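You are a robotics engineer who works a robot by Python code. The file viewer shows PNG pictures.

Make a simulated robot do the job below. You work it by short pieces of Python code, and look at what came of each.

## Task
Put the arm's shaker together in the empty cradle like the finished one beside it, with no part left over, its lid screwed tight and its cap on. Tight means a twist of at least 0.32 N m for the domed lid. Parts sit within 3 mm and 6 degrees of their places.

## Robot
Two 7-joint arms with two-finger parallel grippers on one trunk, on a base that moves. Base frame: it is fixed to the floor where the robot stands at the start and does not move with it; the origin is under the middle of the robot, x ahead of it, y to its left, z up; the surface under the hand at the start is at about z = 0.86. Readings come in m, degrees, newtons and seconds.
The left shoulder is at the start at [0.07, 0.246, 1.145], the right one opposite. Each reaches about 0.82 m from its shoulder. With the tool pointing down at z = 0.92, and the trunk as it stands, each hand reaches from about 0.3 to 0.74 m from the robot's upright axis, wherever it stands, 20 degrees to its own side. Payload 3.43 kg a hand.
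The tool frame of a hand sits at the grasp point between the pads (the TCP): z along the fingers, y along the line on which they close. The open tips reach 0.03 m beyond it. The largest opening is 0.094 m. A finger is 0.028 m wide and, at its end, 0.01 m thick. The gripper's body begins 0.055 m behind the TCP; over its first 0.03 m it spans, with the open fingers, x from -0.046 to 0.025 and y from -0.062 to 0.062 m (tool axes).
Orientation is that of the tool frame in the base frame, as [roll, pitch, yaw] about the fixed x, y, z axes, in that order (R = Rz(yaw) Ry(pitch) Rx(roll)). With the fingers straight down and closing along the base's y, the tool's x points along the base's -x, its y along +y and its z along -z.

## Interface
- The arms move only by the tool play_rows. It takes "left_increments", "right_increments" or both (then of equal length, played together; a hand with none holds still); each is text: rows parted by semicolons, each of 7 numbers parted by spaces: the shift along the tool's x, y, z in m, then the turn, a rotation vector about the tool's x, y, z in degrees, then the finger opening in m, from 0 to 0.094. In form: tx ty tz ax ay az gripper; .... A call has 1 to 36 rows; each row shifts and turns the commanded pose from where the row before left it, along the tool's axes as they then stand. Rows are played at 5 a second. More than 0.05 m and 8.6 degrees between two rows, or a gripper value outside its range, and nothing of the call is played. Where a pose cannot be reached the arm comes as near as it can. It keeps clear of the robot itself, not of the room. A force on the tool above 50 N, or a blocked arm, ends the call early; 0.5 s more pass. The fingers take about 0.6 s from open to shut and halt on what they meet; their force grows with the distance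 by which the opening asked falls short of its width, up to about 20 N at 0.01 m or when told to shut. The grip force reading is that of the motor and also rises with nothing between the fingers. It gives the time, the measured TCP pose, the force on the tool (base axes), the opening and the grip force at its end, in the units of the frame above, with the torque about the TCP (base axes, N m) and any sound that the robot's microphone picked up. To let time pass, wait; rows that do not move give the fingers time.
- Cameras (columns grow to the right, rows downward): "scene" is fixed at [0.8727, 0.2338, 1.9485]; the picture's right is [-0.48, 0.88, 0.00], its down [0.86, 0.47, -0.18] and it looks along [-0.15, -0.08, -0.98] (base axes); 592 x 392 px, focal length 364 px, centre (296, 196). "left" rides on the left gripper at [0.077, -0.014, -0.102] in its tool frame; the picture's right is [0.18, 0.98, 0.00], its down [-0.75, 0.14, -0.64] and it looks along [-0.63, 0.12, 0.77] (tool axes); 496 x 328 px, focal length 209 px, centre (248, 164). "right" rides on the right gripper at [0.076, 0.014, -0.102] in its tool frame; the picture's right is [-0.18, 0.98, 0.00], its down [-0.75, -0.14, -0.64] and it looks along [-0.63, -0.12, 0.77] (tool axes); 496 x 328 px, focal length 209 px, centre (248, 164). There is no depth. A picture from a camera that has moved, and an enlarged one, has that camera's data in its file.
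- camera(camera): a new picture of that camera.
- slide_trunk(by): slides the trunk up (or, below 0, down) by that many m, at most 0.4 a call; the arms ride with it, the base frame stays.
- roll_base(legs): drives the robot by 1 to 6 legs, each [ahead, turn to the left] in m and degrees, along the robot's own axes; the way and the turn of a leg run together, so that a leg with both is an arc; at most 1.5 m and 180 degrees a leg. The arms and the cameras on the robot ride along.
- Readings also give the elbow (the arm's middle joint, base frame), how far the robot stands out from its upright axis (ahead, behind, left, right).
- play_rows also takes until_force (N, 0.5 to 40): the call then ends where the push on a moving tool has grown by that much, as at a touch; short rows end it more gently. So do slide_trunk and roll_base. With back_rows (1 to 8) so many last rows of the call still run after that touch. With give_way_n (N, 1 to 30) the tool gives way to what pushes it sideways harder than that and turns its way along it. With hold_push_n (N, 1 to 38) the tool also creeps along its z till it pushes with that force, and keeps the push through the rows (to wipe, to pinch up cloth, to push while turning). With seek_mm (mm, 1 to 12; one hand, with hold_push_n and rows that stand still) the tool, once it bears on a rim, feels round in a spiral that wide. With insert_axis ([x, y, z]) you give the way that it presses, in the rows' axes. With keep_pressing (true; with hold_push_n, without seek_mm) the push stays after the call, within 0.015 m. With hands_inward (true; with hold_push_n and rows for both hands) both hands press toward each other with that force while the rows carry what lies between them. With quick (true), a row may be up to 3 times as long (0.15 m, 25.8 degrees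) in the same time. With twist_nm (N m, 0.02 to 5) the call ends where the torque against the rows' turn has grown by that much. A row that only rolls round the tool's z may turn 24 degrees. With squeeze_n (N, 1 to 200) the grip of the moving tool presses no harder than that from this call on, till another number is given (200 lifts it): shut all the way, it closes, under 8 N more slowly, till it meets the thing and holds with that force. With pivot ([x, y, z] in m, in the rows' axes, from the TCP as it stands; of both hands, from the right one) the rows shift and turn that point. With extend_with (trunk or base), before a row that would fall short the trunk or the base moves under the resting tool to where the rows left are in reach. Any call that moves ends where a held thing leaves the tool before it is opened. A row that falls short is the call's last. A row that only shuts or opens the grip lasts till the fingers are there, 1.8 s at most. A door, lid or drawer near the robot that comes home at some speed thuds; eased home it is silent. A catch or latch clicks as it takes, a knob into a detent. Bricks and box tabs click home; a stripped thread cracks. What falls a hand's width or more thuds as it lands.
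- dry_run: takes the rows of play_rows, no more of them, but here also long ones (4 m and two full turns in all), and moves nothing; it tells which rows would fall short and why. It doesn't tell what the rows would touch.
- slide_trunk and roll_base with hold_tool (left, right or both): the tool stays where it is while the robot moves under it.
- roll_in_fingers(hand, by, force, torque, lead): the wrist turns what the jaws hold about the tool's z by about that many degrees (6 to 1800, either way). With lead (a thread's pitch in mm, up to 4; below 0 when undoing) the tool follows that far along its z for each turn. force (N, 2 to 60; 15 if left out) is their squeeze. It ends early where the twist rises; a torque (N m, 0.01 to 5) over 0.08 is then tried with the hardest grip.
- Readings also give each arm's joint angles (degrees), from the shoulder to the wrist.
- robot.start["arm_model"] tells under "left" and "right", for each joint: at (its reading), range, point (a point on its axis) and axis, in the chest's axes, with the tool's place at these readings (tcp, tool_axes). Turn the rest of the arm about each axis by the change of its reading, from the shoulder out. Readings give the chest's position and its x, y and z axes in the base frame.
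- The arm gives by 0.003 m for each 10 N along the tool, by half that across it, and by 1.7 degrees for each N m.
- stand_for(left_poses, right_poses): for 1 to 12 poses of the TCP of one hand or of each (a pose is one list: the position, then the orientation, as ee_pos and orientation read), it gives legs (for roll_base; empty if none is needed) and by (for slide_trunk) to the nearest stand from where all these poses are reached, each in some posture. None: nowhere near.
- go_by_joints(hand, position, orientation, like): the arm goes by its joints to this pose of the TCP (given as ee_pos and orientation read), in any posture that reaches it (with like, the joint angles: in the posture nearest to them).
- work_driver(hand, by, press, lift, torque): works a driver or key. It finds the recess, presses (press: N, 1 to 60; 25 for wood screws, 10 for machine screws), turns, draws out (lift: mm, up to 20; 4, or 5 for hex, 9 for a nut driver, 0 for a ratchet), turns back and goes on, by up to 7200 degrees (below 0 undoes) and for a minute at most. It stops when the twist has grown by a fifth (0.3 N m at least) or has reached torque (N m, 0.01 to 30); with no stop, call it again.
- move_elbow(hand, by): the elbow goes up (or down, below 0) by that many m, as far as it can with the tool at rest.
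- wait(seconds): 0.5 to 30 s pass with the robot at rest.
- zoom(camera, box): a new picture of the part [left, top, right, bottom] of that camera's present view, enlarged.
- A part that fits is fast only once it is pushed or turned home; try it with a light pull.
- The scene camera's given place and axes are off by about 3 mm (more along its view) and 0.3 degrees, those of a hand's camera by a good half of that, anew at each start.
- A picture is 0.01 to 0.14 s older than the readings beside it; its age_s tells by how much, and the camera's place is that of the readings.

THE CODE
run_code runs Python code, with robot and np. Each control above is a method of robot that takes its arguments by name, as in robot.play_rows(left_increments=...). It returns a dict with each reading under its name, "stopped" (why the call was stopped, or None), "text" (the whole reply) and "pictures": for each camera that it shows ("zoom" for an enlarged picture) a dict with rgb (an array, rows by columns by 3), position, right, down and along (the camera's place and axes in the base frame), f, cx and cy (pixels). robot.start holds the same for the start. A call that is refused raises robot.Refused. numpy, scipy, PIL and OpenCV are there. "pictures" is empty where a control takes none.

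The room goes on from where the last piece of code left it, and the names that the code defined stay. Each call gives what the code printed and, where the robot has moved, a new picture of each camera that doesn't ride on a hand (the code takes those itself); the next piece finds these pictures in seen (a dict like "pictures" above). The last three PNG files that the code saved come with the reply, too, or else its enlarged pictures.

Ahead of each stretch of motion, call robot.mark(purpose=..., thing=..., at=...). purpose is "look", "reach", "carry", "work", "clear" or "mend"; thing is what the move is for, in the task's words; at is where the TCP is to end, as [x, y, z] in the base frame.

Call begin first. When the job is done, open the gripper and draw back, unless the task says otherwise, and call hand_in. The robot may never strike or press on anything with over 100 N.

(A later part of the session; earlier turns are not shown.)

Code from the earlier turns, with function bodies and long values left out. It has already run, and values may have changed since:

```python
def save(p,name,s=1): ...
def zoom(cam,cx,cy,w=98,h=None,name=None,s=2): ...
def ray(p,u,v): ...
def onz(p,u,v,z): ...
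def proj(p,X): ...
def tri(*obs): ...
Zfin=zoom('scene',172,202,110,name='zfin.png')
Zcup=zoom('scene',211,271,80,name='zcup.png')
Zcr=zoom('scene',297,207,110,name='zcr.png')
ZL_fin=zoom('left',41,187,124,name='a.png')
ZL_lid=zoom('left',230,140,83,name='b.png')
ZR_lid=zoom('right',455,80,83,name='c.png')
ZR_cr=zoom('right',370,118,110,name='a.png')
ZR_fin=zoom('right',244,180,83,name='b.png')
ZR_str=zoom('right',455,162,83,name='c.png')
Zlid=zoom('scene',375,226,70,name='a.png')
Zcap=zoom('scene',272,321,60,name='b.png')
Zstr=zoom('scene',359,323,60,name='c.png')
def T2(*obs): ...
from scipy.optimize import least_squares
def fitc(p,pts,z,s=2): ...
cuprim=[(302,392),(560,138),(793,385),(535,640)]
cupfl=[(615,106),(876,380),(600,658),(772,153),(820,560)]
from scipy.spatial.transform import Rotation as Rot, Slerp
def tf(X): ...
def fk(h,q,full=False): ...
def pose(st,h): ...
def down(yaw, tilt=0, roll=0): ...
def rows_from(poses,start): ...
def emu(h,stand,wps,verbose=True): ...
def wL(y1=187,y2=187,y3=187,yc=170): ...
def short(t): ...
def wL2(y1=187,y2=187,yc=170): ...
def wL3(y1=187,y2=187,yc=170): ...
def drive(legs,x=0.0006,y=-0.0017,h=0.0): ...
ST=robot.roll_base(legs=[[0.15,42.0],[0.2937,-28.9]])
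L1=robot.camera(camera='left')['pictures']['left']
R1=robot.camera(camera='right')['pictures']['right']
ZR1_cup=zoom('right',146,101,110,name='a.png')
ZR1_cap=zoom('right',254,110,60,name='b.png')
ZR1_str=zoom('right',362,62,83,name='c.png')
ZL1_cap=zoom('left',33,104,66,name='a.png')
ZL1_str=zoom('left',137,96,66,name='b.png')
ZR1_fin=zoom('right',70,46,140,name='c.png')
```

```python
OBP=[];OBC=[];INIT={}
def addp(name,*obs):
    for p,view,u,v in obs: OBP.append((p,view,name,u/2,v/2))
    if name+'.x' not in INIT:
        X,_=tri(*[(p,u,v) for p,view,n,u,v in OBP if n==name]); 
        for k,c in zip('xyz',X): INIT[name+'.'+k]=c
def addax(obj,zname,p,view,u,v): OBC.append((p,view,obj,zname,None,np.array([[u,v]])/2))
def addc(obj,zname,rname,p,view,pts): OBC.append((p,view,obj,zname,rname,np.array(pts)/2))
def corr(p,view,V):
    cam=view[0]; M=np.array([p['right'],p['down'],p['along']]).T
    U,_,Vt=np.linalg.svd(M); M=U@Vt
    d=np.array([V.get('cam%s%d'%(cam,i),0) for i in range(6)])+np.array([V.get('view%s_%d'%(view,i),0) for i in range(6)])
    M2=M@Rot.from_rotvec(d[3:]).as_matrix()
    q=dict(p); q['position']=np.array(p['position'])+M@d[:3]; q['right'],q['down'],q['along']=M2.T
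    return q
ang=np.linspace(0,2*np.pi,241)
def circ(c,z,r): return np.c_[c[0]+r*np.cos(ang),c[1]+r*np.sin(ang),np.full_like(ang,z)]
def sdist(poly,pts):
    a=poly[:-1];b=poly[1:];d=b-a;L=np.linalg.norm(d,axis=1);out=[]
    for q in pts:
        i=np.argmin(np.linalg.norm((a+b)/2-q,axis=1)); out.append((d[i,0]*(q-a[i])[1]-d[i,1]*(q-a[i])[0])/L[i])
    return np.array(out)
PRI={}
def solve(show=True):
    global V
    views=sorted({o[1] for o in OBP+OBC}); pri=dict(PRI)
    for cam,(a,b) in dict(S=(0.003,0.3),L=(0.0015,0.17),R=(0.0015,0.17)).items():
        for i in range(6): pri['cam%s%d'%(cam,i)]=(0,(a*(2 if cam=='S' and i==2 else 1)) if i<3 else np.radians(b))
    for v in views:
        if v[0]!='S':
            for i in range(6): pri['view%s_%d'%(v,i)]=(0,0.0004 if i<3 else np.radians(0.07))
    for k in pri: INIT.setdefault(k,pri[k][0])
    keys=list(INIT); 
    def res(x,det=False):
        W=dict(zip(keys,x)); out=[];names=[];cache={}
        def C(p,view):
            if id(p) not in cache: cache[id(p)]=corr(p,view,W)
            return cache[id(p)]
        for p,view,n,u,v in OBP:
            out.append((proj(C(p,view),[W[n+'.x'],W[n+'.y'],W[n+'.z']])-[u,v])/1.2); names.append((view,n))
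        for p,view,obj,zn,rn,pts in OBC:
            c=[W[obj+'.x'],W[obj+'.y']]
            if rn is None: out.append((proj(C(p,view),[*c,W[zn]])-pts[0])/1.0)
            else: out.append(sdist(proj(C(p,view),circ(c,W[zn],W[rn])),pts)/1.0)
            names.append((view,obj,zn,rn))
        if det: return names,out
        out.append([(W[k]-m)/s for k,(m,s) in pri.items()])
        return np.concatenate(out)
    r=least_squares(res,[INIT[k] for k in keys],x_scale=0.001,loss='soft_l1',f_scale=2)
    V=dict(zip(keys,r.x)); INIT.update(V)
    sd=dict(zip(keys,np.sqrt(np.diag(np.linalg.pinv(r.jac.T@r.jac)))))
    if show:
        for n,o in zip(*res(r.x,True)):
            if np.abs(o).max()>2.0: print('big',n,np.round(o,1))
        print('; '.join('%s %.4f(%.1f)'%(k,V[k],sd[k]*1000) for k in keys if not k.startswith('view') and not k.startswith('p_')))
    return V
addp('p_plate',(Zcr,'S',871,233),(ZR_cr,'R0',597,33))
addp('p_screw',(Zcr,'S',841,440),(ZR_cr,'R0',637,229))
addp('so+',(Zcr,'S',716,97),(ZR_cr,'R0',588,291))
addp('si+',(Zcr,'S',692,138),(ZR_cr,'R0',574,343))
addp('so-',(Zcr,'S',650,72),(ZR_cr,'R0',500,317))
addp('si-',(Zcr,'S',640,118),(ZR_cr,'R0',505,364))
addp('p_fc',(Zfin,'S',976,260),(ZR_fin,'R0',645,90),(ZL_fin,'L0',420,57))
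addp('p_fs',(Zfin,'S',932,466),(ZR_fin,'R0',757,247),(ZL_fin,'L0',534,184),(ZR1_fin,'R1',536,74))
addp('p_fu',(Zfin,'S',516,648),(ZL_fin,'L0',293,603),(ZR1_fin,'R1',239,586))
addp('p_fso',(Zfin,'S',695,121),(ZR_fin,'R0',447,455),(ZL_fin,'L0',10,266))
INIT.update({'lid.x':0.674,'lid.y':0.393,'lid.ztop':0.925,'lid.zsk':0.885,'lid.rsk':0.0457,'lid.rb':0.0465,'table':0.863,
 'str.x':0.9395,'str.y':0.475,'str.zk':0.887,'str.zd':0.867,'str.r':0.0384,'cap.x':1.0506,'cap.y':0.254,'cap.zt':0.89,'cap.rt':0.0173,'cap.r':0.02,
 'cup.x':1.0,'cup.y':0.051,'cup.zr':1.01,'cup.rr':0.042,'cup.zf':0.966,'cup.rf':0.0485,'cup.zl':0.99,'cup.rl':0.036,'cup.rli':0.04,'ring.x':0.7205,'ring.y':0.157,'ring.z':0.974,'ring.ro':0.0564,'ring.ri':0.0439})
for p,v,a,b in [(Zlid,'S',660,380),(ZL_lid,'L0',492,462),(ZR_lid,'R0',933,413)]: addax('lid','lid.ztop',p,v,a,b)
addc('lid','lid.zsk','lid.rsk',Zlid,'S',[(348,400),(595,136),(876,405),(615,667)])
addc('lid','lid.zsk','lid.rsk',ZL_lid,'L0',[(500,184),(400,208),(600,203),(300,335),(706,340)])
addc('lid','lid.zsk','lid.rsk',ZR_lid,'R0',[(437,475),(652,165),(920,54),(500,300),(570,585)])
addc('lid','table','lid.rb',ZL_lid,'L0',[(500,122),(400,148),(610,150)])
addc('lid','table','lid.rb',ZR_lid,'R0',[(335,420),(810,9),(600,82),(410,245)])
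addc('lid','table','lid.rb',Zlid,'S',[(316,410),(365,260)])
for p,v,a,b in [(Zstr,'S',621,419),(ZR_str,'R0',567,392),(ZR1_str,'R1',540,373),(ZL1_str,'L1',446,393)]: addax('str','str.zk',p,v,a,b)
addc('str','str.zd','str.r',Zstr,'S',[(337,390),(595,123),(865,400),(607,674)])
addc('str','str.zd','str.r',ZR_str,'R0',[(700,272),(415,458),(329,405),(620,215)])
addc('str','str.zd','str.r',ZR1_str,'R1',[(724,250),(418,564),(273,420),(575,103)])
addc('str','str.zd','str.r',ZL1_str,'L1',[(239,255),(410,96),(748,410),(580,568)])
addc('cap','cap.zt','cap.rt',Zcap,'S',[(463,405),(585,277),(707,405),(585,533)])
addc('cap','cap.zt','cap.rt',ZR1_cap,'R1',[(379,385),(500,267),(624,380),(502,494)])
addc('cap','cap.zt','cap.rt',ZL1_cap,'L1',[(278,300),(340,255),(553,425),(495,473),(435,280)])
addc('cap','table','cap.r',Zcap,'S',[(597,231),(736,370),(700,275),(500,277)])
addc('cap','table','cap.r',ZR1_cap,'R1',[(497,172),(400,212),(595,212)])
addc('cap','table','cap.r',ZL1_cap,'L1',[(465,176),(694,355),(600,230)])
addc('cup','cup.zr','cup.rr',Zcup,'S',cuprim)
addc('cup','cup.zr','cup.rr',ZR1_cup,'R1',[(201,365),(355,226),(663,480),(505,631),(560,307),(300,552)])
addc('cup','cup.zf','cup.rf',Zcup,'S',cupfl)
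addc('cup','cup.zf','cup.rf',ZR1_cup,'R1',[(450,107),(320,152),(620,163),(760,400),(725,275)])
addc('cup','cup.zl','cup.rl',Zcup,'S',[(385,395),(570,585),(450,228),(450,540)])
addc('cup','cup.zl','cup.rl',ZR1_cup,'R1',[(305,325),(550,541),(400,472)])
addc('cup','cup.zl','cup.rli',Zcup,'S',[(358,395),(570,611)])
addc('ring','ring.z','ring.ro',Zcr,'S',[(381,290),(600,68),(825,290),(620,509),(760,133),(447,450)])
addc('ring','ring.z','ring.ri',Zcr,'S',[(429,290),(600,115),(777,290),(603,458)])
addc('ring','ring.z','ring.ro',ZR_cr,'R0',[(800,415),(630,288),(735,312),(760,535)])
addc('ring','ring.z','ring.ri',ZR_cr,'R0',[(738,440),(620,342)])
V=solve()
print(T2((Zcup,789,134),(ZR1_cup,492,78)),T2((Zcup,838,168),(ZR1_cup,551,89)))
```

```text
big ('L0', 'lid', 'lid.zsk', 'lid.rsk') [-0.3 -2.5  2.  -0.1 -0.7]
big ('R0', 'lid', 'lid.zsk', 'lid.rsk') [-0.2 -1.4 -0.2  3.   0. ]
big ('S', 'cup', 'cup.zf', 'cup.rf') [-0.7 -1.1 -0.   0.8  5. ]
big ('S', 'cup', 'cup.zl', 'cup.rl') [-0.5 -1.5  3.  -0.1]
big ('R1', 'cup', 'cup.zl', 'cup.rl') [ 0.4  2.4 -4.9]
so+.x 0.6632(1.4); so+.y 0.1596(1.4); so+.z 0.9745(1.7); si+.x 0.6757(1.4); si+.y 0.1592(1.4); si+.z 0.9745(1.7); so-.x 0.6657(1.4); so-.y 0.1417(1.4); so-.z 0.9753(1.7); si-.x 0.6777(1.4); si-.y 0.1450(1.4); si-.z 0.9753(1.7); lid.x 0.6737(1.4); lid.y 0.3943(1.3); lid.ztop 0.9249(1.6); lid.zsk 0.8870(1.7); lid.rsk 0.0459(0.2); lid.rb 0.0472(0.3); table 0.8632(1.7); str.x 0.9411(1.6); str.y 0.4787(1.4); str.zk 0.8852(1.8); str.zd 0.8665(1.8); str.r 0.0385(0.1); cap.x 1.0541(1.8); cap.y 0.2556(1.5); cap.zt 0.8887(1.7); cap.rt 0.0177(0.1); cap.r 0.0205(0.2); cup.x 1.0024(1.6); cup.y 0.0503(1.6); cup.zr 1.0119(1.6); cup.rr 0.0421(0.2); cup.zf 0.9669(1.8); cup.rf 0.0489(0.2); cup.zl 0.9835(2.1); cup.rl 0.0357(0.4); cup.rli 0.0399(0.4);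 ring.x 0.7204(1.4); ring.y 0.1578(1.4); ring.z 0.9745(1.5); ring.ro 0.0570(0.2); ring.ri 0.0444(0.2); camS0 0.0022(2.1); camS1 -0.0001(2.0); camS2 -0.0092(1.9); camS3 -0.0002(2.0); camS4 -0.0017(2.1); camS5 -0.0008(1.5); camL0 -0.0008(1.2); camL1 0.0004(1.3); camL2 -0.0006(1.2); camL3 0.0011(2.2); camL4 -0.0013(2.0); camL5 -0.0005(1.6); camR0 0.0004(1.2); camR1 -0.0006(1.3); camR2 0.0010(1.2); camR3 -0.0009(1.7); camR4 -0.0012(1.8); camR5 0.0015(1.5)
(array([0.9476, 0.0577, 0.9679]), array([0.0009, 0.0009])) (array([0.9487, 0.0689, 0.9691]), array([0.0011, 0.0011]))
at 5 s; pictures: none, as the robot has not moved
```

```python
from scipy.interpolate import CubicSpline
def mkpath(start,wps,g0,g1=None,vmax=0.04,wmax=7.0,rnd=0.04,n=None,gspan=(0,1),acc=3):
    """start (p,R); wps [(p,R)]; rounded corners, eased ends"""
    P=[np.array(start[0],float)]+[np.array(w[0],float) for w in wps]; Rs=[start[1]]+[w[1] for w in wps]
    seg=[max(np.linalg.norm(P[i+1]-P[i]),np.degrees((Rs[i].inv()*Rs[i+1]).magnitude())*vmax/wmax,1e-6) for i in range(len(P)-1)]
    s=np.r_[0,np.cumsum(seg)]; sl=Slerp(s,Rot.concatenate(Rs)); PA=np.array(P)
    lin=lambda u:np.array([np.interp(u,s,PA[:,k]) for k in range(3)])
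    def at(u):
        for i in range(1,len(P)-1):
            r=min(rnd,seg[i-1]*0.5,seg[i]*0.5)
            if abs(u-s[i])<r:
                t=(u-s[i]+r)/(2*r); return (1-t)**2*lin(s[i]-r)+2*t*(1-t)*P[i]+t*t*lin(s[i]+r)
        return lin(u)
    if n is None:
        n=2
        while True:
            w=np.minimum(1,np.minimum(np.arange(n)+0.7,n-np.arange(n)-0.3)/acc)
            if w.sum()*vmax>=s[-1]: break
            n+=1
    w=np.minimum(1,np.minimum(np.arange(n)+0.7,n-np.arange(n)-0.3)/acc)
    U=np.clip(np.cumsum(w)/w.sum()*s[-1],0,s[-1])
    if g1 is None: g1=g0
    return [(at(u),sl(u),g0+(g1-g0)*np.clip(((i+1)/n-gspan[0])/(gspan[1]-gspan[0]),0,1)) for i,u in enumerate(U)]
def brief(st,hs=('left','right')):
    print('stopped:',st.get('stopped'),'t',st.get('time_s'))
    for h in hs: print(h,st[h+'_ee_pos'],st[h+'_orientation'],'F',st[h+'_force'],'M',st[h+'_moment'],'open',st[h+'_opening'],'grip',st[h+'_grasp_force'],'q',st[h+'_joint angles'],'elb',st[h+'_elbow'])
    known=('time_s','left_ee','left_or','left_force:','left_mom','left_open','left_grasp','left_joint','left_elbow','right_ee','right_or','right_force:','right_mom','right_open','right_grasp','right_joint','right_elbow','robot x','stands out','chest axes','trunk travel')
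    print(' | '.join(l for l in st['text'].split('\n') if not l.startswith(known)))
def play(paths,dry=True,**kw):
    global ST
    args={h+'_increments':rows_from(p,pose(ST,h)) for h,p in paths.items()}
    if dry:
        t=robot.dry_run(**args)['text']
        if not t.startswith('every'): print('DRY:',t); raise RuntimeError('not in reach')
    ST=robot.play_rows(**args,**kw); brief(ST,list(paths)); return ST
S_=lambda p:corr(p,'S',V)
def lugdir(p,view,a,b,z,c):
    q=corr(p,view,V); A=onz(q,a[0]/2,a[1]/2,z); B=onz(q,b[0]/2,b[1]/2,z); m=(A+B)/2
    return np.degrees(np.arctan2(*(m[:2]-c)[::-1]))%360,np.linalg.norm(m[:2]-c),np.linalg.norm(A-B)
cc=np.array([V['cup.x'],V['cup.y']])
for z in (0.96,0.963,0.966): print(z,lugdir(Zcup,'S',(789,134),(838,168),z,cc),lugdir(ZR1_cup,'R1',(492,78),(551,89),z,cc))
rc=np.array([V['ring.x'],V['ring.y']])
print('slot',lugdir(Zcr,'S',(716,97),(650,72),0.9745,rc),lugdir(Zcr,'S',(692,138),(640,118),0.9745,rc))
robot.mark(purpose='reach',thing='shaker cup',at=[*cc,1.005])
p=mkpath(pose(ST,'right'),[([*cc,1.11],down(171)),([*cc,1.065],down(170))],0.094)
print(len(p))
play({'right':p})
R2=robot.camera(camera='right')['pictures']['right']; save(R2,'a.png',2)
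u,v=proj(R2,[*cc,1.0]); ZR2_cup=zoom('right',u,v,190,name='b.png')
```

```text
0.96 (np.float64(168.27440301320712), np.float64(0.05334465150483509), np.float64(0.011026220360369534)) (np.float64(168.11062407807492), np.float64(0.05262482186550271), np.float64(0.0111224721489527))
0.963 (np.float64(167.77363314580714), np.float64(0.0536811391182642), np.float64(0.01099306127899107)) (np.float64(166.9361294517009), np.float64(0.05384052197529618), np.float64(0.011035835054212052))
0.966 (np.float64(167.27913931464715), np.float64(0.05402167611767573), np.float64(0.010959902197612635)) (np.float64(165.81395052378446), np.float64(0.05507784179324602), np.float64(0.010949197959471378))
slot (np.float64(187.29536657549136), np.float64(0.056485028729571604), np.float64(0.018154772330270713)) (np.float64(187.23079797233962), np.float64(0.044242891037680046), np.float64(0.014304062135315238))
10
stopped: None t 7.2
right [1.0016, 0.0508, 1.0638] [-179.8, -0.1, 170.1] F [-0.1, 0.1, 0.8] M [0.01, -0.01, 0.04] open 0.0944 grip 0.1 q [147.1, 15.6, 11.5, 84.4, 0.8, -78.1, 55.6] elb [0.7074, -0.0666, 1.3646]
right joints allow a turn about the tool's z of: [140.0, -300.0] | chest position: [0.3948, 0.1875, 1.145]
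at 7 s; pictures: scene, a.png, b.png
```

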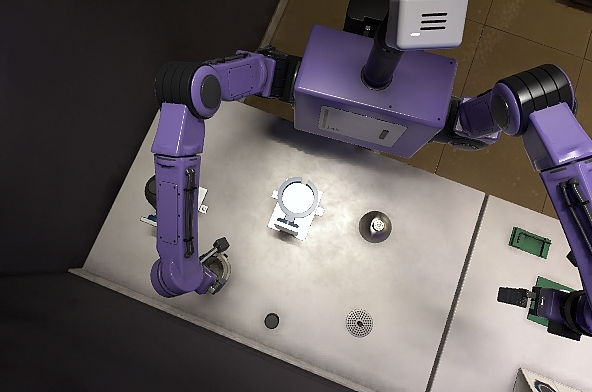

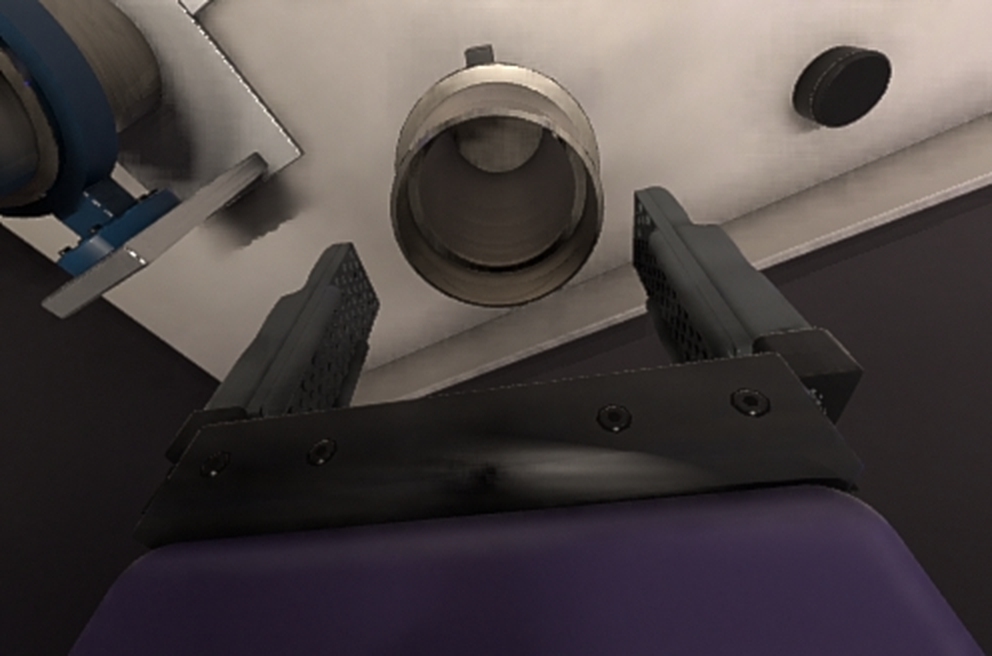

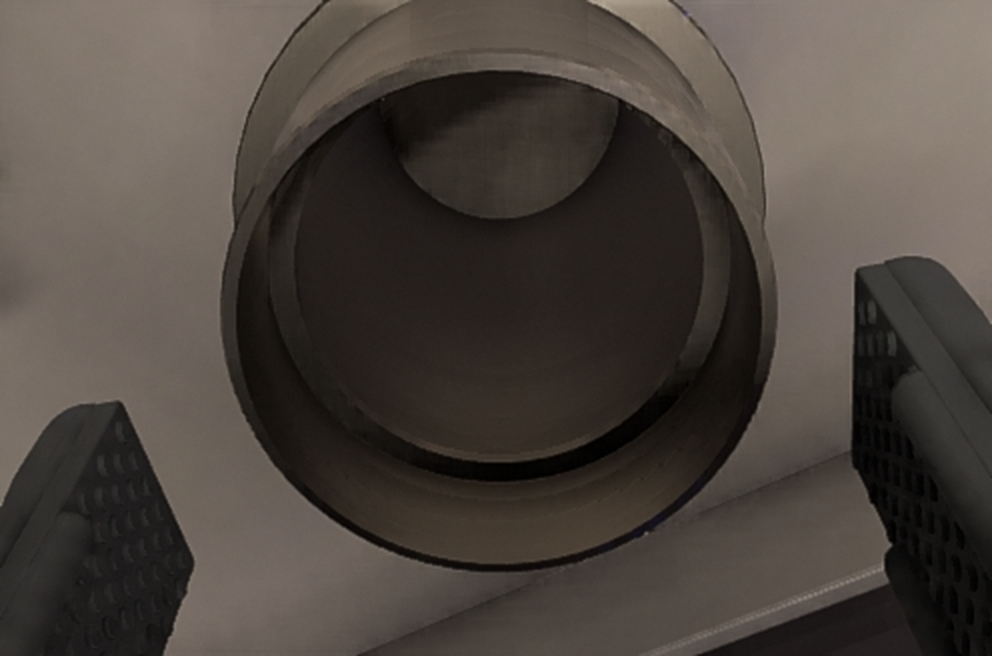

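```python
addc('cup','cup.zr','cup.rr',ZR2_cup,'R2',[(220,310),(777,310),(500,573),(300,490),(700,490),(490,53)])
INIT['cup.rri']=0.04
addc('cup','cup.zr','cup.rri',ZR2_cup,'R2',[(236,310),(761,310),(500,564),(490,71)])
addc('cup','cup.zf','cup.rf',ZR2_cup,'R2',[(234,200),(765,200),(328,0),(678,0),(266,80),(735,80)])
addc('cup','cup.zl','cup.rl',ZR2_cup,'R2',[(295,260),(703,260),(500,462)])
addc('cup','cup.zl','cup.rli',ZR2_cup,'R2',[(269,260),(729,260),(500,481)])
V=solve()
def intool(p,view,h,st):
    q=corr(p,view,V); P,R=pose(st,h); q2=dict(q)
    q2['position']=R.inv().apply(q['position']-P)
    for k in ('right','down','along'): q2[k]=R.inv().apply(q[k])
    return q2
q=intool(ZR2_cup,'R2','right',ST)
for uv in [(122,402),(193,561),(856,270),(852,455)]: print(onz(q,uv[0]/2,uv[1]/2,0.03))
u,v=proj(R2,[0.95,0.062,0.965]); ZR2_lug=zoom('right',u,v,60,name='a.png')
u,v=proj(R2,[V['cap.x'],V['cap.y'],0.88]); ZR2_cap=zoom('right',u,v,83,name='b.png')
```

```text
big ('L0', 'lid', 'lid.zsk', 'lid.rsk') [-0.3 -2.4  2.  -0.2 -0.7]
big ('R0', 'lid', 'lid.zsk', 'lid.rsk') [-0.3 -1.4 -0.2  3.   0.1]
big ('S', 'cup', 'cup.zf', 'cup.rf') [-0.4 -1.2 -0.3  1.   4.7]
big ('S', 'cup', 'cup.zl', 'cup.rl') [-0.4 -0.6  3.8  0.2]
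big ('R1', 'cup', 'cup.zl', 'cup.rl') [-0.3  1.2 -6.8]
big ('R2', 'cup', 'cup.zf', 'cup.rf') [-0.2 -0.2  0.   2.2 -0.9 -0. ]
so+.x 0.6636(1.2); so+.y 0.1605(1.2); so+.z 0.9747(1.7); si+.x 0.6761(1.2); si+.y 0.1602(1.2); si+.z 0.9747(1.7); so-.x 0.6661(1.2); so-.y 0.1427(1.2); so-.z 0.9755(1.7); si-.x 0.6781(1.2); si-.y 0.1460(1.2); si-.z 0.9755(1.7); lid.x 0.6737(1.2); lid.y 0.3951(1.1); lid.ztop 0.9254(1.6); lid.zsk 0.8875(1.6); lid.rsk 0.0459(0.1); lid.rb 0.0471(0.3); table 0.8637(1.6); str.x 0.9408(1.4); str.y 0.4796(1.2); str.zk 0.8857(1.7); str.zd 0.8671(1.7); str.r 0.0384(0.1); cap.x 1.0539(1.5); cap.y 0.2569(1.2); cap.zt 0.8891(1.6); cap.rt 0.0177(0.1); cap.r 0.0204(0.2); cup.x 1.0025(1.3); cup.y 0.0518(1.2); cup.zr 1.0124(1.5); cup.rr 0.0421(0.1); cup.zf 0.9673(1.5); cup.rf 0.0488(0.2); cup.zl 0.9858(1.6); cup.rl 0.0351(0.2); cup.rli 0.0395(0.3); ring.x 0.7207(1.2); ring.y 0.1588(1.1); ring.z 0.9748(1.5); ring.ro 0.0569(0.2); ring.ri 0.0443(0.2); camS0 0.0027(2.1); camS1 0.0006(1.9); camS2 -0.0085(1.6); camS3 -0.0002(1.9); camS4 -0.0015(2.0); camS5 -0.0019(1.2); camL0 -0.0007(1.2); camL1 0.0006(1.2); camL2 -0.0004(1.2); camL3 0.0010(2.2); camL4 -0.0005(1.9); camL5 -0.0009(1.5); camR0 0.0010(1.1); camR1 -0.0001(1.2); camR2 0.0015(1.2); camR3 -0.0004(1.5); camR4 -0.0004(1.5); camR5 0.0010(1.5); cup.rri 0.0400(0.2)
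[ 0.0122 -0.0488  0.03  ]
[-0.0153 -0.049   0.03  ]
[0.0125 0.0496 0.03  ]
[-0.0149  0.0496  0.03  ]
at 7 s; pictures: a.png, b.png
```

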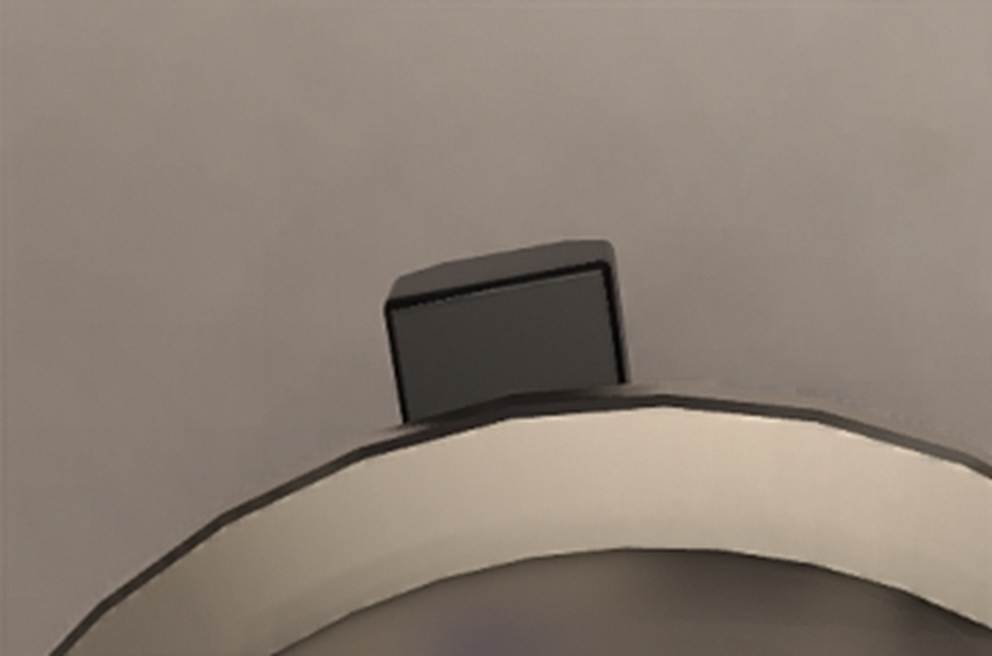

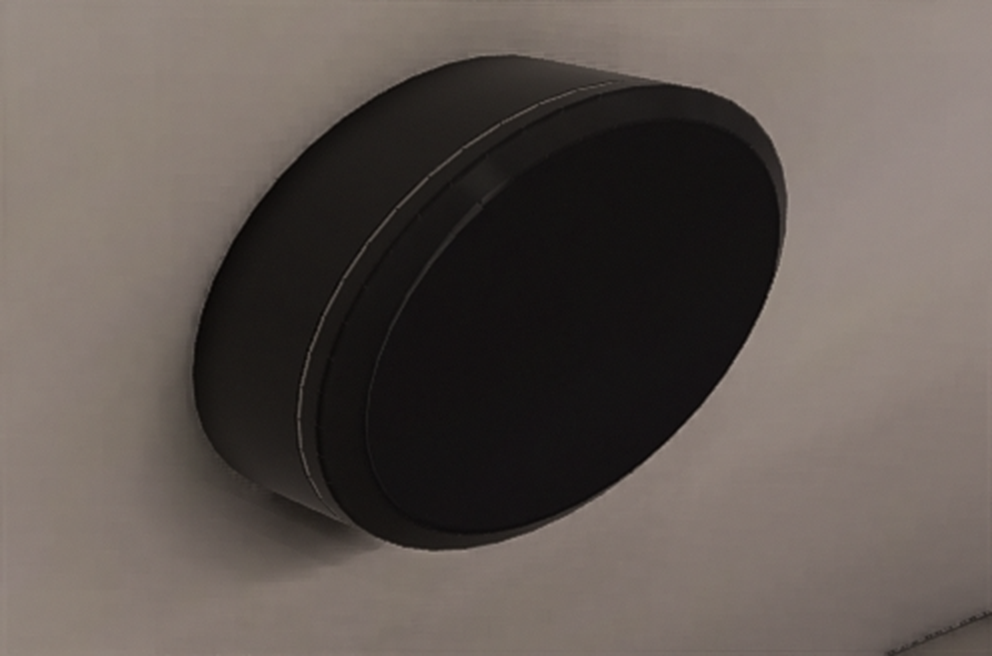

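```python
addc('cap','cap.zt','cap.rt',ZR2_cap,'R2',[(366,430),(670,119),(780,225),(475,535),(480,204)])
addc('cap','table','cap.r',ZR2_cap,'R2',[(193,375),(505,55),(300,155)])
V=solve(False)
cc=np.array([V['cup.x'],V['cup.y']]); print(cc,[V['cap.'+k] for k in ('x','y','zt','r')],V['table'])
for z in (0.96,0.963,0.966): print(z,lugdir(ZR2_lug,'R2',(383,305),(612,260),z,cc))
robot.mark(purpose='reach',thing='shaker cup',at=[*cc,1.005])
p=mkpath(pose(ST,'right'),[([*cc,1.005],down(170))],0.094,vmax=0.016)
p+= [(p[-1][0],p[-1][1],0.0)]
play({'right':p})
R3=robot.camera(camera='right')['pictures']['right']; save(R3,'a.png',2)
```

```text
[1.0023 0.0519] [np.float64(1.0534457601253078), np.float64(0.256746707554391), np.float64(0.8897959236128693), np.float64(0.020323104447805915)] 0.8637009182745258
0.96 (np.float64(168.02050104178068), np.float64(0.053435088332658524), np.float64(0.011716662613094196))
0.963 (np.float64(167.84463673313965), np.float64(0.05374380578833709), np.float64(0.011547142235970552))
0.966 (np.float64(167.67078291568637), np.float64(0.054053023793223104), np.float64(0.011377621858846906))
stopped: None t 9.8
right [1.0033, 0.0512, 1.0059] [179.9, -0.1, 170.0] F [-0.5, 0.1, 0.8] M [-0.04, 0.03, 0.0] open 0.0851 grip 19.9 q [141.8, 16.2, 11.5, 86.8, -4.2, -68.9, 53.6] elb [0.727, -0.0636, 1.3473]
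right joints allow a turn about the tool's z of: [150.0, -270.0] | chest position: [0.3947, 0.1875, 1.1448]
at 10 s; pictures: scene, a.png
```

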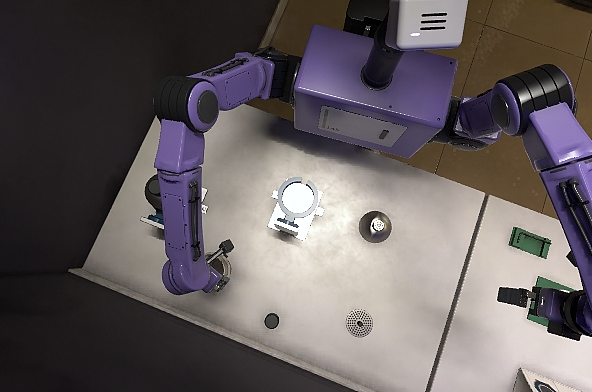

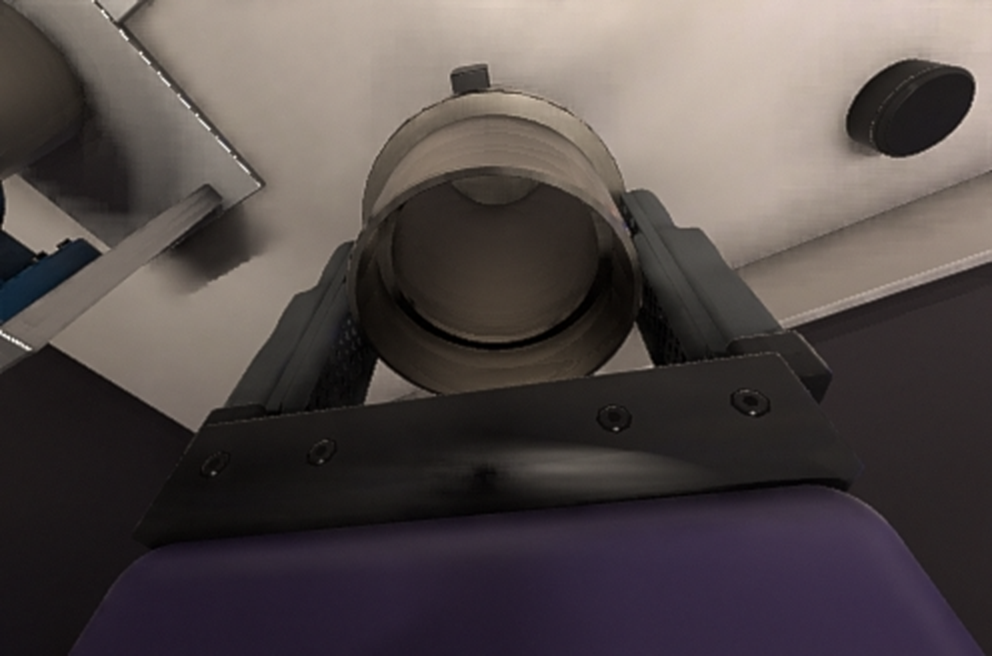

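```python
ZR3=zoom('right',247,115,260)
rc=np.array([V['ring.x'],V['ring.y']])
robot.mark(purpose='carry',thing='shaker cup',at=[*rc,1.017])
p=mkpath(pose(ST,'right'),[([1.0,0.052,1.07],down(170)),([0.92,0.08,1.175],down(175)),([*rc,1.175],down(189)),([*rc,1.132],down(189.5))],0.0,vmax=0.032,rnd=0.04)
print(len(p)); print(np.array([q[0] for q in p]))
play({'right':p})
R4=robot.camera(camera='right')['pictures']['right']; save(R4,'a.png',2)
ZR4=zoom('right',247,85,260,name='b.png')
```

```text
17
[[1.0029 0.0513 1.0133]
 [1.002  0.0515 1.0312]
 [0.9985 0.0526 1.0589]
 [0.9868 0.0566 1.0865]
 [0.9685 0.063  1.1113]
 [0.9497 0.0696 1.136 ]
 [0.9299 0.0766 1.1584]
 [0.9061 0.0856 1.1715]
 [0.8781 0.0965 1.175 ]
 [0.8487 0.1082 1.175 ]
 [0.8192 0.1199 1.175 ]
 [0.7897 0.1315 1.175 ]
 [0.7602 0.1432 1.175 ]
 [0.7319 0.1544 1.1737]
 [0.7207 0.1588 1.1572]
 [0.7206 0.1588 1.1394]
 [0.7206 0.1588 1.132 ]]
stopped: None t 13.6
right [0.721, 0.1594, 1.1318] [-180.0, 0.1, -170.7] F [0.6, -0.1, -2.4] M [0.01, 0.02, -0.01] open 0.0851 grip 19.5 q [155.3, 39.4, 62.8, 127.3, -11.1, -96.2, 103.8] elb [0.6663, -0.1701, 1.3566]
right joints allow a turn about the tool's z of: [80.0, -340.0] | chest position: [0.3954, 0.1867, 1.1434]
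at 14 s; pictures: scene, a.png, b.png
```

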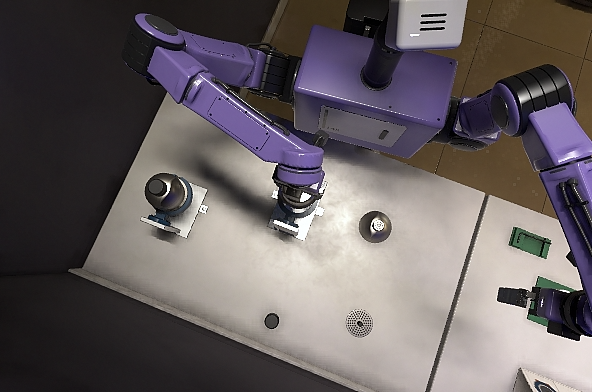

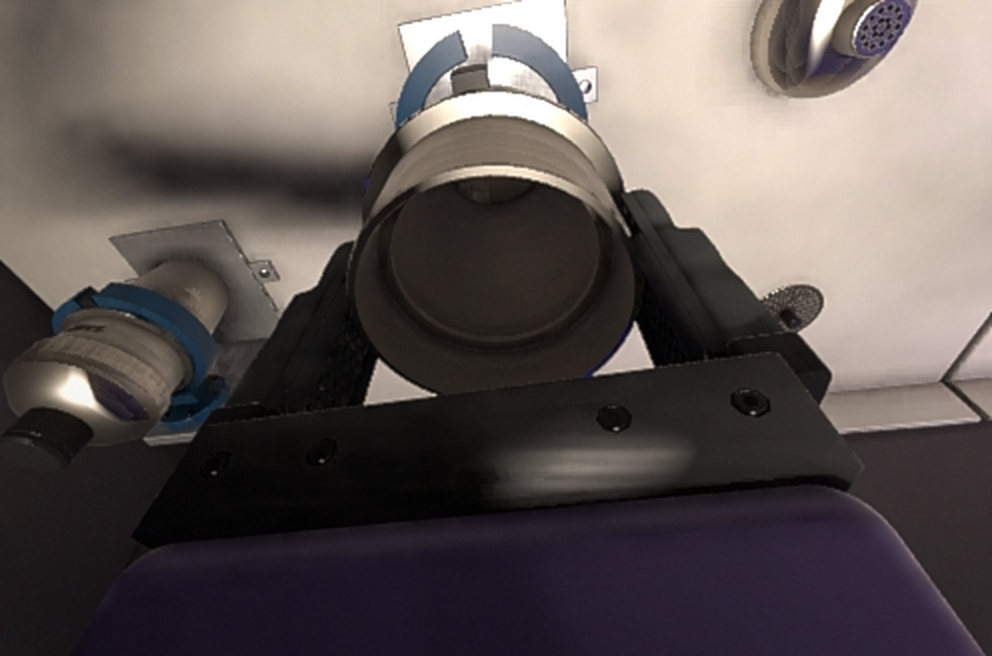

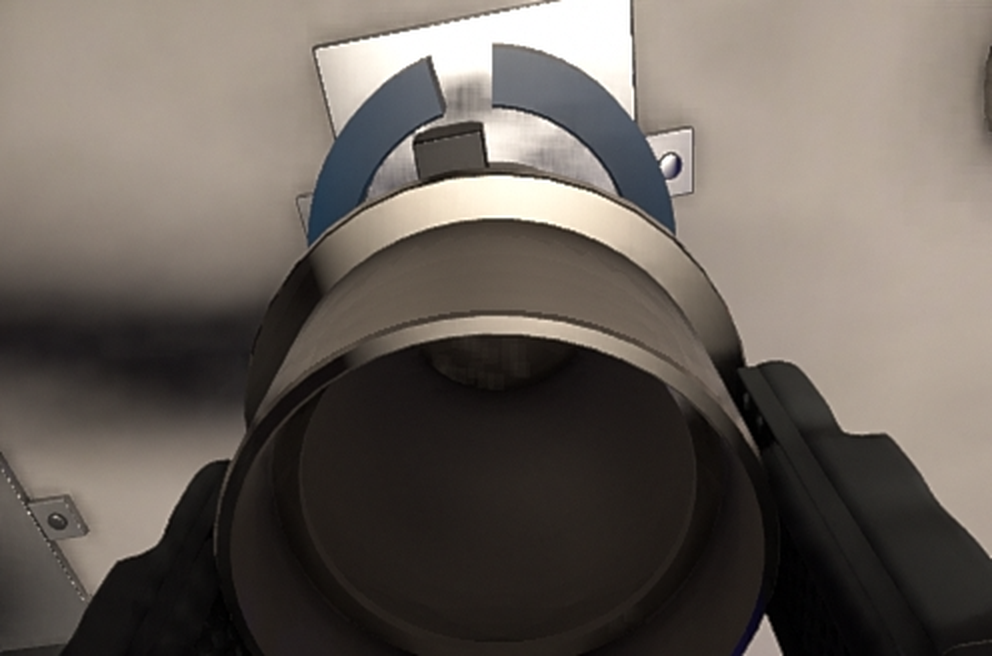

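```python
ZR4_slot=zoom('right',245,42,124,name='a.png')
ZR4_fin=zoom('right',70,180,170,name='b.png')
ZR4_lid=zoom('right',420,30,100,name='c.png')
```

```text
at 14 s; pictures: a.png, b.png, c.png
```

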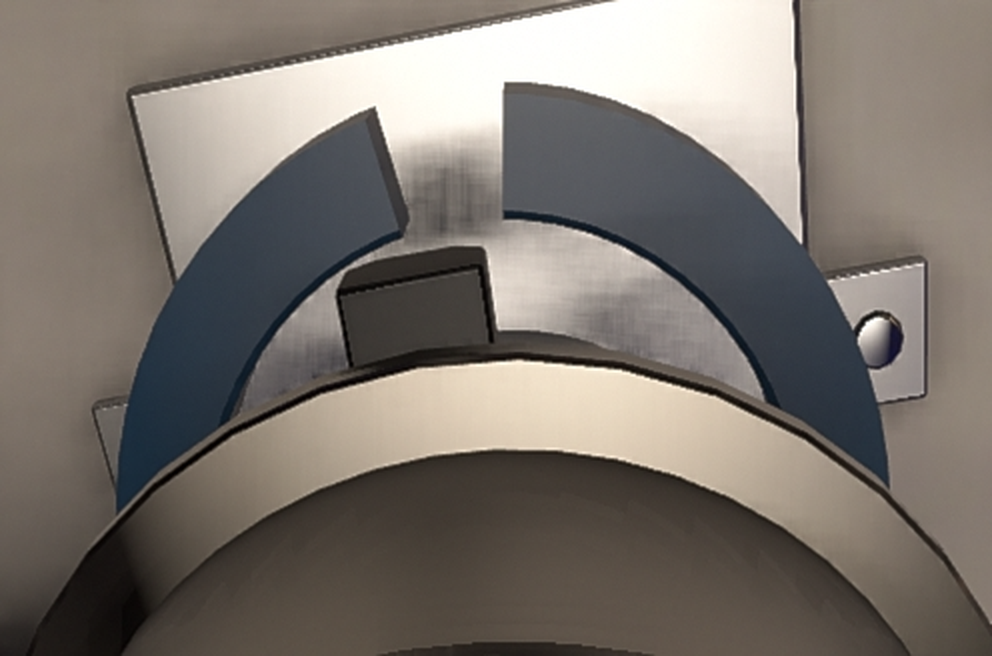

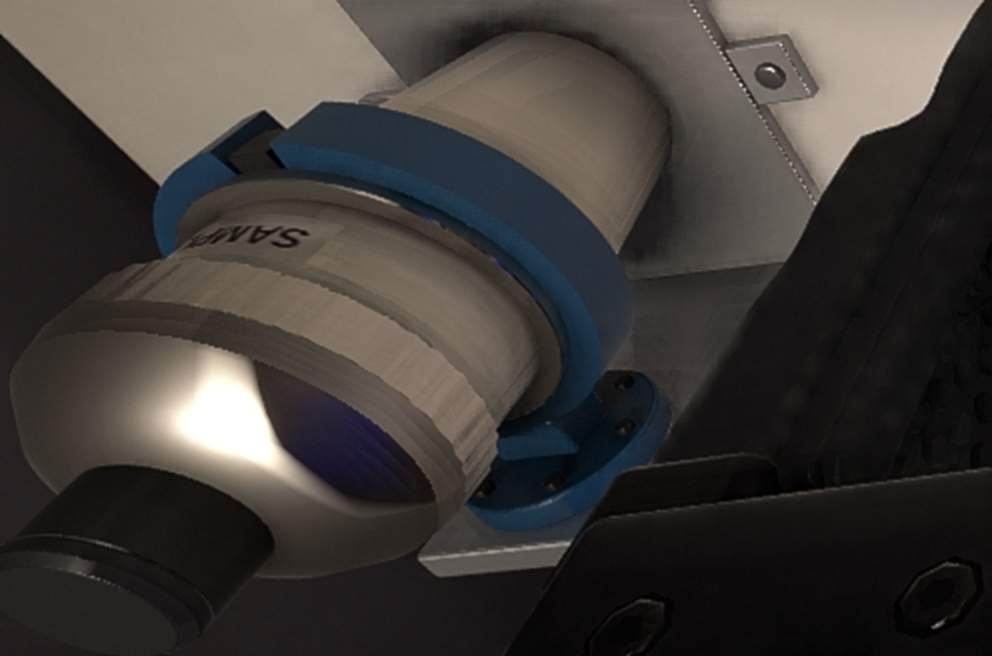

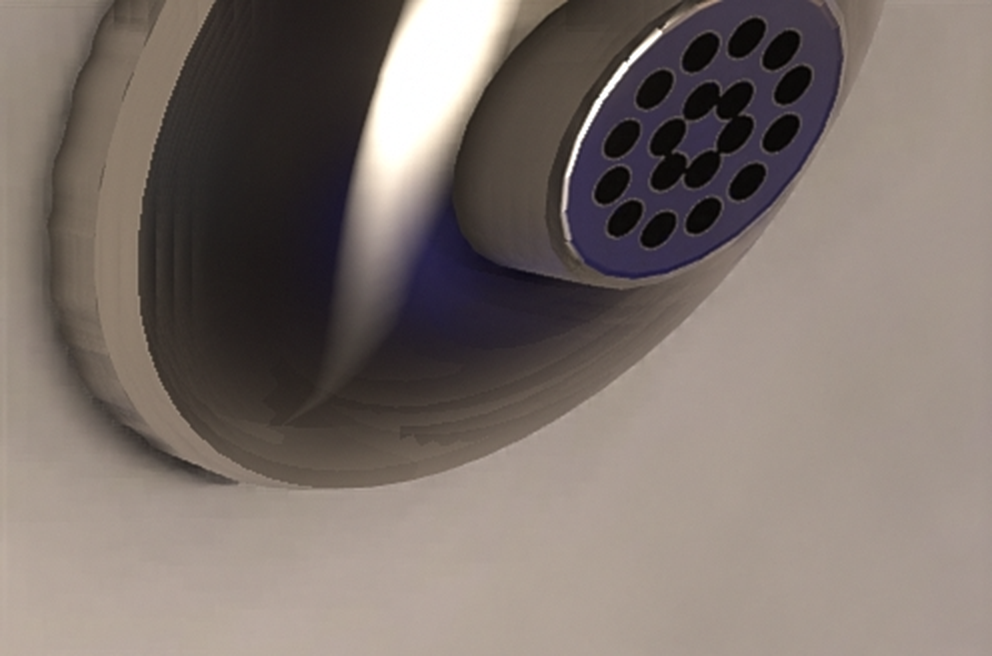

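```python
addp('so+',(ZR4_slot,'R4',505,93)); addp('si+',(ZR4_slot,'R4',504,211)); addp('so-',(ZR4_slot,'R4',366,119)); addp('si-',(ZR4_slot,'R4',400,230))
addp('p_screw',(ZR4_slot,'R4',877,340)); addp('p_fs',(ZR4_fin,'R4',770,75)); addp('p_fso',(ZR4_fin,'R4',268,144))
addc('ring','ring.z','ring.ro',ZR4_slot,'R4',[(118,490),(888,470),(190,265),(803,250)])
addc('ring','ring.z','ring.ri',ZR4_slot,'R4',[(220,420),(780,400),(640,245)])
addax('lid','lid.ztop',ZR4_lid,'R4',702,135)
addc('lid','lid.zsk','lid.rsk',ZR4_lid,'R4',[(139,255),(213,0),(185,415)])
addc('lid','table','lid.rb',ZR4_lid,'R4',[(50,230),(100,5)])
INIT.update({'lid.zn':0.905,'lid.rn':0.015,'lid.rt':0.014})
addc('lid','lid.zn','lid.rn',ZR4_lid,'R4',[(454,190),(490,82),(560,8),(468,240)])
addc('lid','lid.zn','lid.rn',ZR_lid,'R0',[(717,420),(900,279),(790,320)])
addc('lid','lid.zn','lid.rn',ZL_lid,'L0',[(497,349),(445,367),(550,372)])
# finished shaker
INIT.update({'fin.x':0.881,'fin.y':-0.152,'fin.zc':1.075,'fin.zcb':1.05,'fin.zsk':1.03,'fin.zb':1.007})
addc('fin','fin.zc','cap.rt',Zfin,'S',[(340,228),(418,151),(495,226),(416,302)])
addc('fin','fin.zc','cap.rt',ZR4_fin,'R4',[(30,567),(100,578),(177,635)])
addc('fin','fin.zcb','cap.r',ZR4_fin,'R4',[(125,465),(273,545),(210,483)])
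addc('fin','fin.zcb','cap.r',Zfin,'S',[(545,250),(460,334),(520,308)])
addc('fin','fin.zsk','lid.rsk',ZR4_fin,'R4',[(100,330),(250,359),(437,505)])
addc('fin','fin.zsk','lid.rsk',Zfin,'S',[(297,275),(500,78),(680,270),(480,453)])
addc('fin','fin.zb','lid.rb',ZR4_fin,'R4',[(230,262),(400,327),(497,440)])
addc('fin','fin.zb','lid.rb',Zfin,'S',[(731,290),(660,427)])
addc('fin','ring.z','ring.ro',ZR4_fin,'R4',[(400,166),(600,350)])
V=solve()
rc=np.array([V['ring.x'],V['ring.y']])
P,R=pose(ST,'right'); dz=P[2]-1.0059
q=corr(ZR4,'R4',V)
rim=fitc(q,[(216,550),(779,545),(495,312),(232,640)],V['cup.zr']+dz); rimi=fitc(q,[(231,550),(765,545),(495,334)],V['cup.zr']+dz); print('rim',rim,rimi)
print('ledge',fitc(q,[(299,470),(697,465),(500,640)],V['cup.zl']+dz))
q=corr(ZR4_slot,'R4',V)
print('neck foot',fitc(q,[(125,650),(515,450),(905,650),(280,517),(740,503)],V['cup.zf']+dz))
print('lug',lugdir(ZR4_slot,'R4',(336,291),(487,263),0.963+dz,rim[0][:2]))
print('slot',lugdir(ZR4_slot,'R4',(366,119),(505,93),V['ring.z'],rc),rc,P)
```

```text
big ('L0', 'lid', 'lid.zsk', 'lid.rsk') [-0.1 -2.4  2.4 -0.3 -0.3]
big ('R0', 'lid', 'lid.zsk', 'lid.rsk') [-0.5 -1.4  0.1  2.9  0.1]
big ('S', 'lid', 'table', 'lid.rb') [-0.1 -2.2]
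big ('L1', 'cap', 'cap.zt', 'cap.rt') [-0.3  0.7  0.3  0.5  2.1]
big ('S', 'cup', 'cup.zf', 'cup.rf') [-0.1 -1.  -0.4  1.3  4.8]
big ('S', 'cup', 'cup.zl', 'cup.rl') [-0.3 -0.6  4.1  0.1]
big ('R1', 'cup', 'cup.zl', 'cup.rl') [-0.3  1.2 -6.8]
big ('R2', 'cup', 'cup.zf', 'cup.rf') [-0.3 -0.2 -0.1  2.1 -1.  -0.1]
big ('R2', 'cap', 'cap.zt', 'cap.rt') [-1.1  0.7  0.9  2.6  1.2]
big ('R4', 'lid', 'table', 'lid.rb') [-1.   4.1]
big ('S', 'fin', 'fin.zb', 'lid.rb') [6.8 5.7]
so+.x 0.6629(1.1); so+.y 0.1597(1.1); so+.z 0.9740(1.6); si+.x 0.6755(1.1); si+.y 0.1592(1.1); si+.z 0.9741(1.6); so-.x 0.6652(1.1); so-.y 0.1419(1.1); so-.z 0.9748(1.6); si-.x 0.6773(1.1); si-.y 0.1453(1.1); si-.z 0.9746(1.6); lid.x 0.6731(1.1); lid.y 0.3943(1.1); lid.ztop 0.9247(1.5); lid.zsk 0.8866(1.5); lid.rsk 0.0459(0.1); lid.rb 0.0477(0.3); table 0.8634(1.5); str.x 0.9402(1.3); str.y 0.4786(1.2); str.zk 0.8852(1.6); str.zd 0.8666(1.6); str.r 0.0384(0.1); cap.x 1.0531(1.3); cap.y 0.2557(1.2); cap.zt 0.8896(1.5); cap.rt 0.0178(0.1); cap.r 0.0203(0.2); cup.x 1.0019(1.2); cup.y 0.0508(1.1); cup.zr 1.0123(1.5); cup.rr 0.0421(0.1); cup.zf 0.9673(1.6); cup.rf 0.0488(0.2); cup.zl 0.9859(1.6); cup.rl 0.0350(0.2); cup.rli 0.0394(0.2); ring.x 0.7199(1.1); ring.y 0.1579(1.0); ring.z 0.9743(1.4); ring.ro 0.0568(0.1); ring.ri 0.0445(0.2); camS0 0.0036(2.0); camS1 0.0003(1.9); camS2 -0.0084(1.6); camS3 0.0005(1.8); camS4 -0.0028(1.8); camS5 -0.0014(1.1); camL0 -0.0004(1.2); camL1 0.0002(1.2); camL2 -0.0008(1.2); camL3 0.0023(2.3); camL4 -0.0016(1.9); camL5 -0.0015(1.5); camR0 -0.0003(1.0); camR1 -0.0001(1.1); camR2 0.0017(1.2); camR3 -0.0004(1.4); camR4 -0.0002(1.3); camR5 0.0006(1.3); cup.rri 0.0399(0.2); lid.zn 0.9049(1.6); lid.rn 0.0158(0.3); lid.rt 0.0310(0.0); fin.x 0.8807(1.2); fin.y -0.1534(1.2); fin.zc 1.0787(1.5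); fin.zcb 1.0523(1.5); fin.zsk 1.0341(1.5); fin.zb 1.0105(1.5)
rim (array([0.7196, 0.1598, 0.0428]), np.float64(0.0008061675462162493)) (array([0.7193, 0.1602, 0.0402]), np.float64(3.286579342010043e-12))
ledge (array([0.7168, 0.1602, 0.0348]), np.float64(3.753253055571726e-10))
neck foot (array([0.7193, 0.1602, 0.0425]), np.float64(0.00031212701114800845))
lug (np.float64(186.62873689747204), np.float64(0.05438257920540735), np.float64(0.011596074407046054))
slot (np.float64(187.21782965307577), np.float64(0.056336640796622886), np.float64(0.017973547693261042)) [0.7199 0.1579] [0.721  0.1594 1.1318]
at 14 s; pictures: none, as the robot has not moved
```

```python
tgt=np.array([0.7216,0.1573])
robot.mark(purpose='carry',thing='shaker cup',at=[*tgt,1.016])
p=mkpath(pose(ST,'right'),[([*tgt,1.105],down(189.9)),([*tgt,1.045],down(189.9))],0.0,vmax=0.016)
play({'right':p})
ZR5=zoom('right',247,75,170,name='a.png')
```

```text
stopped: None t 15.9
right [0.7223, 0.1584, 1.0443] [-180.0, -0.1, -170.2] F [-0.6, 0.0, -2.7] M [0.01, -0.03, -0.02] open 0.0851 grip 19.6 q [147.0, 38.6, 57.5, 135.5, -29.4, -81.4, 103.4] elb [0.6993, -0.1623, 1.3378]
right joints allow a turn about the tool's z of: [90.0, -340.0] | chest position: [0.3955, 0.1872, 1.1444]
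at 16 s; pictures: scene, a.png
```

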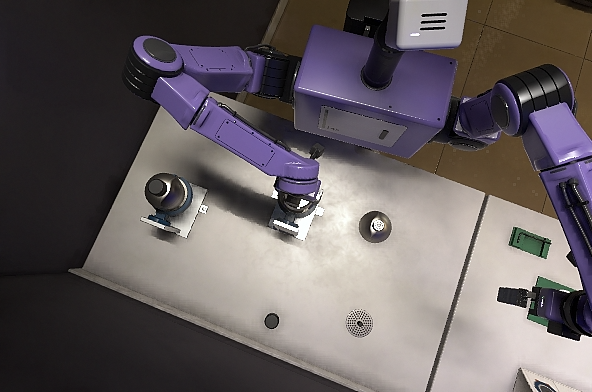

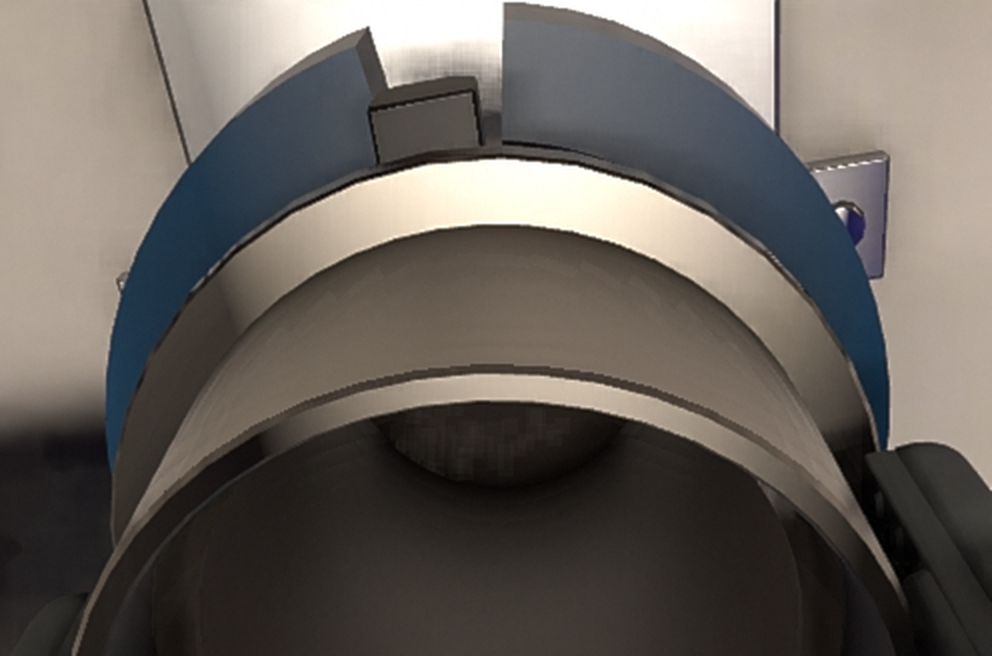

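```python
P,R=pose(ST,'right'); dz=P[2]-1.0059
q=corr(ZR5,'R5',V)
print('ring',fitc(q,[(107,400),(889,390),(193,160),(800,160),(355,48),(504,20)],V['ring.z']))
print('slot',[onz(q,u/2,v/2,V['ring.z']) for u,v in [(355,48),(504,20),(502,140)]])
print('lug',[onz(q,u/2,v/2,0.963+dz) for u,v in [(368,108),(478,88),(482,145),(376,165)]])
print('neck foot',fitc(q,[(190,400),(505,224),(800,390),(300,290),(700,277)],V['cup.zf']+dz))
print('flange',fitc(q,[(110,500),(490,155),(875,430),(240,250),(760,245)],V['cup.zf']+dz))
```

```text
ring (array([0.7178, 0.1579, 0.0567]), np.float64(0.00017725374291582136))
slot [array([0.6636, 0.1417, 0.9743]), array([0.6611, 0.1596, 0.9743]), array([0.6735, 0.1591, 0.9743])]
lug [array([0.6657, 0.1454, 1.0014]), array([0.6641, 0.1568, 1.0014]), array([0.6693, 0.1571, 1.0014]), array([0.671 , 0.1458, 1.0014])]
neck foot (array([0.7195, 0.1583, 0.0435]), np.float64(0.0005080189083070744))
flange (array([0.7184, 0.1581, 0.0489]), np.float64(0.0002632408004576911))
at 16 s; pictures: none, as the robot has not moved
```

```python
P,R=pose(ST,'right')
p=[(np.array([P[0]-0.0005,P[1]-0.0002,z]),R,0.0) for z in np.r_[np.arange(P[2]-0.005,1.021,-0.005),np.arange(1.020,1.0095,-0.002)]]
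play({'right':p},until_force=5)
ZR6=zoom('right',247,95,200,name='a.png')
```

```text
stopped: stopped in row 9 (right hand): the force on the tool changed by as much as was asked; the commanded pose now lies on the row's line, as far along as the tool got t 18.2
right [0.7209, 0.1581, 1.0182] [-180.0, -0.1, -170.2] F [0.2, -0.2, -2.1] M [-0.01, -0.02, 0.0] open 0.0851 grip 19.9 q [143.8, 37.8, 55.9, 136.9, -35.4, -77.6, 104.3] elb [0.707, -0.1532, 1.3303]
right joints allow a turn about the tool's z of: [100.0, -340.0] | chest position: [0.3942, 0.1875, 1.1437] | stopped in row 9 (right hand): the force on the tool changed by as much as was asked; the commanded pose now lies on the row's line, as far along as the tool got
at 18 s; pictures: scene, a.png
```

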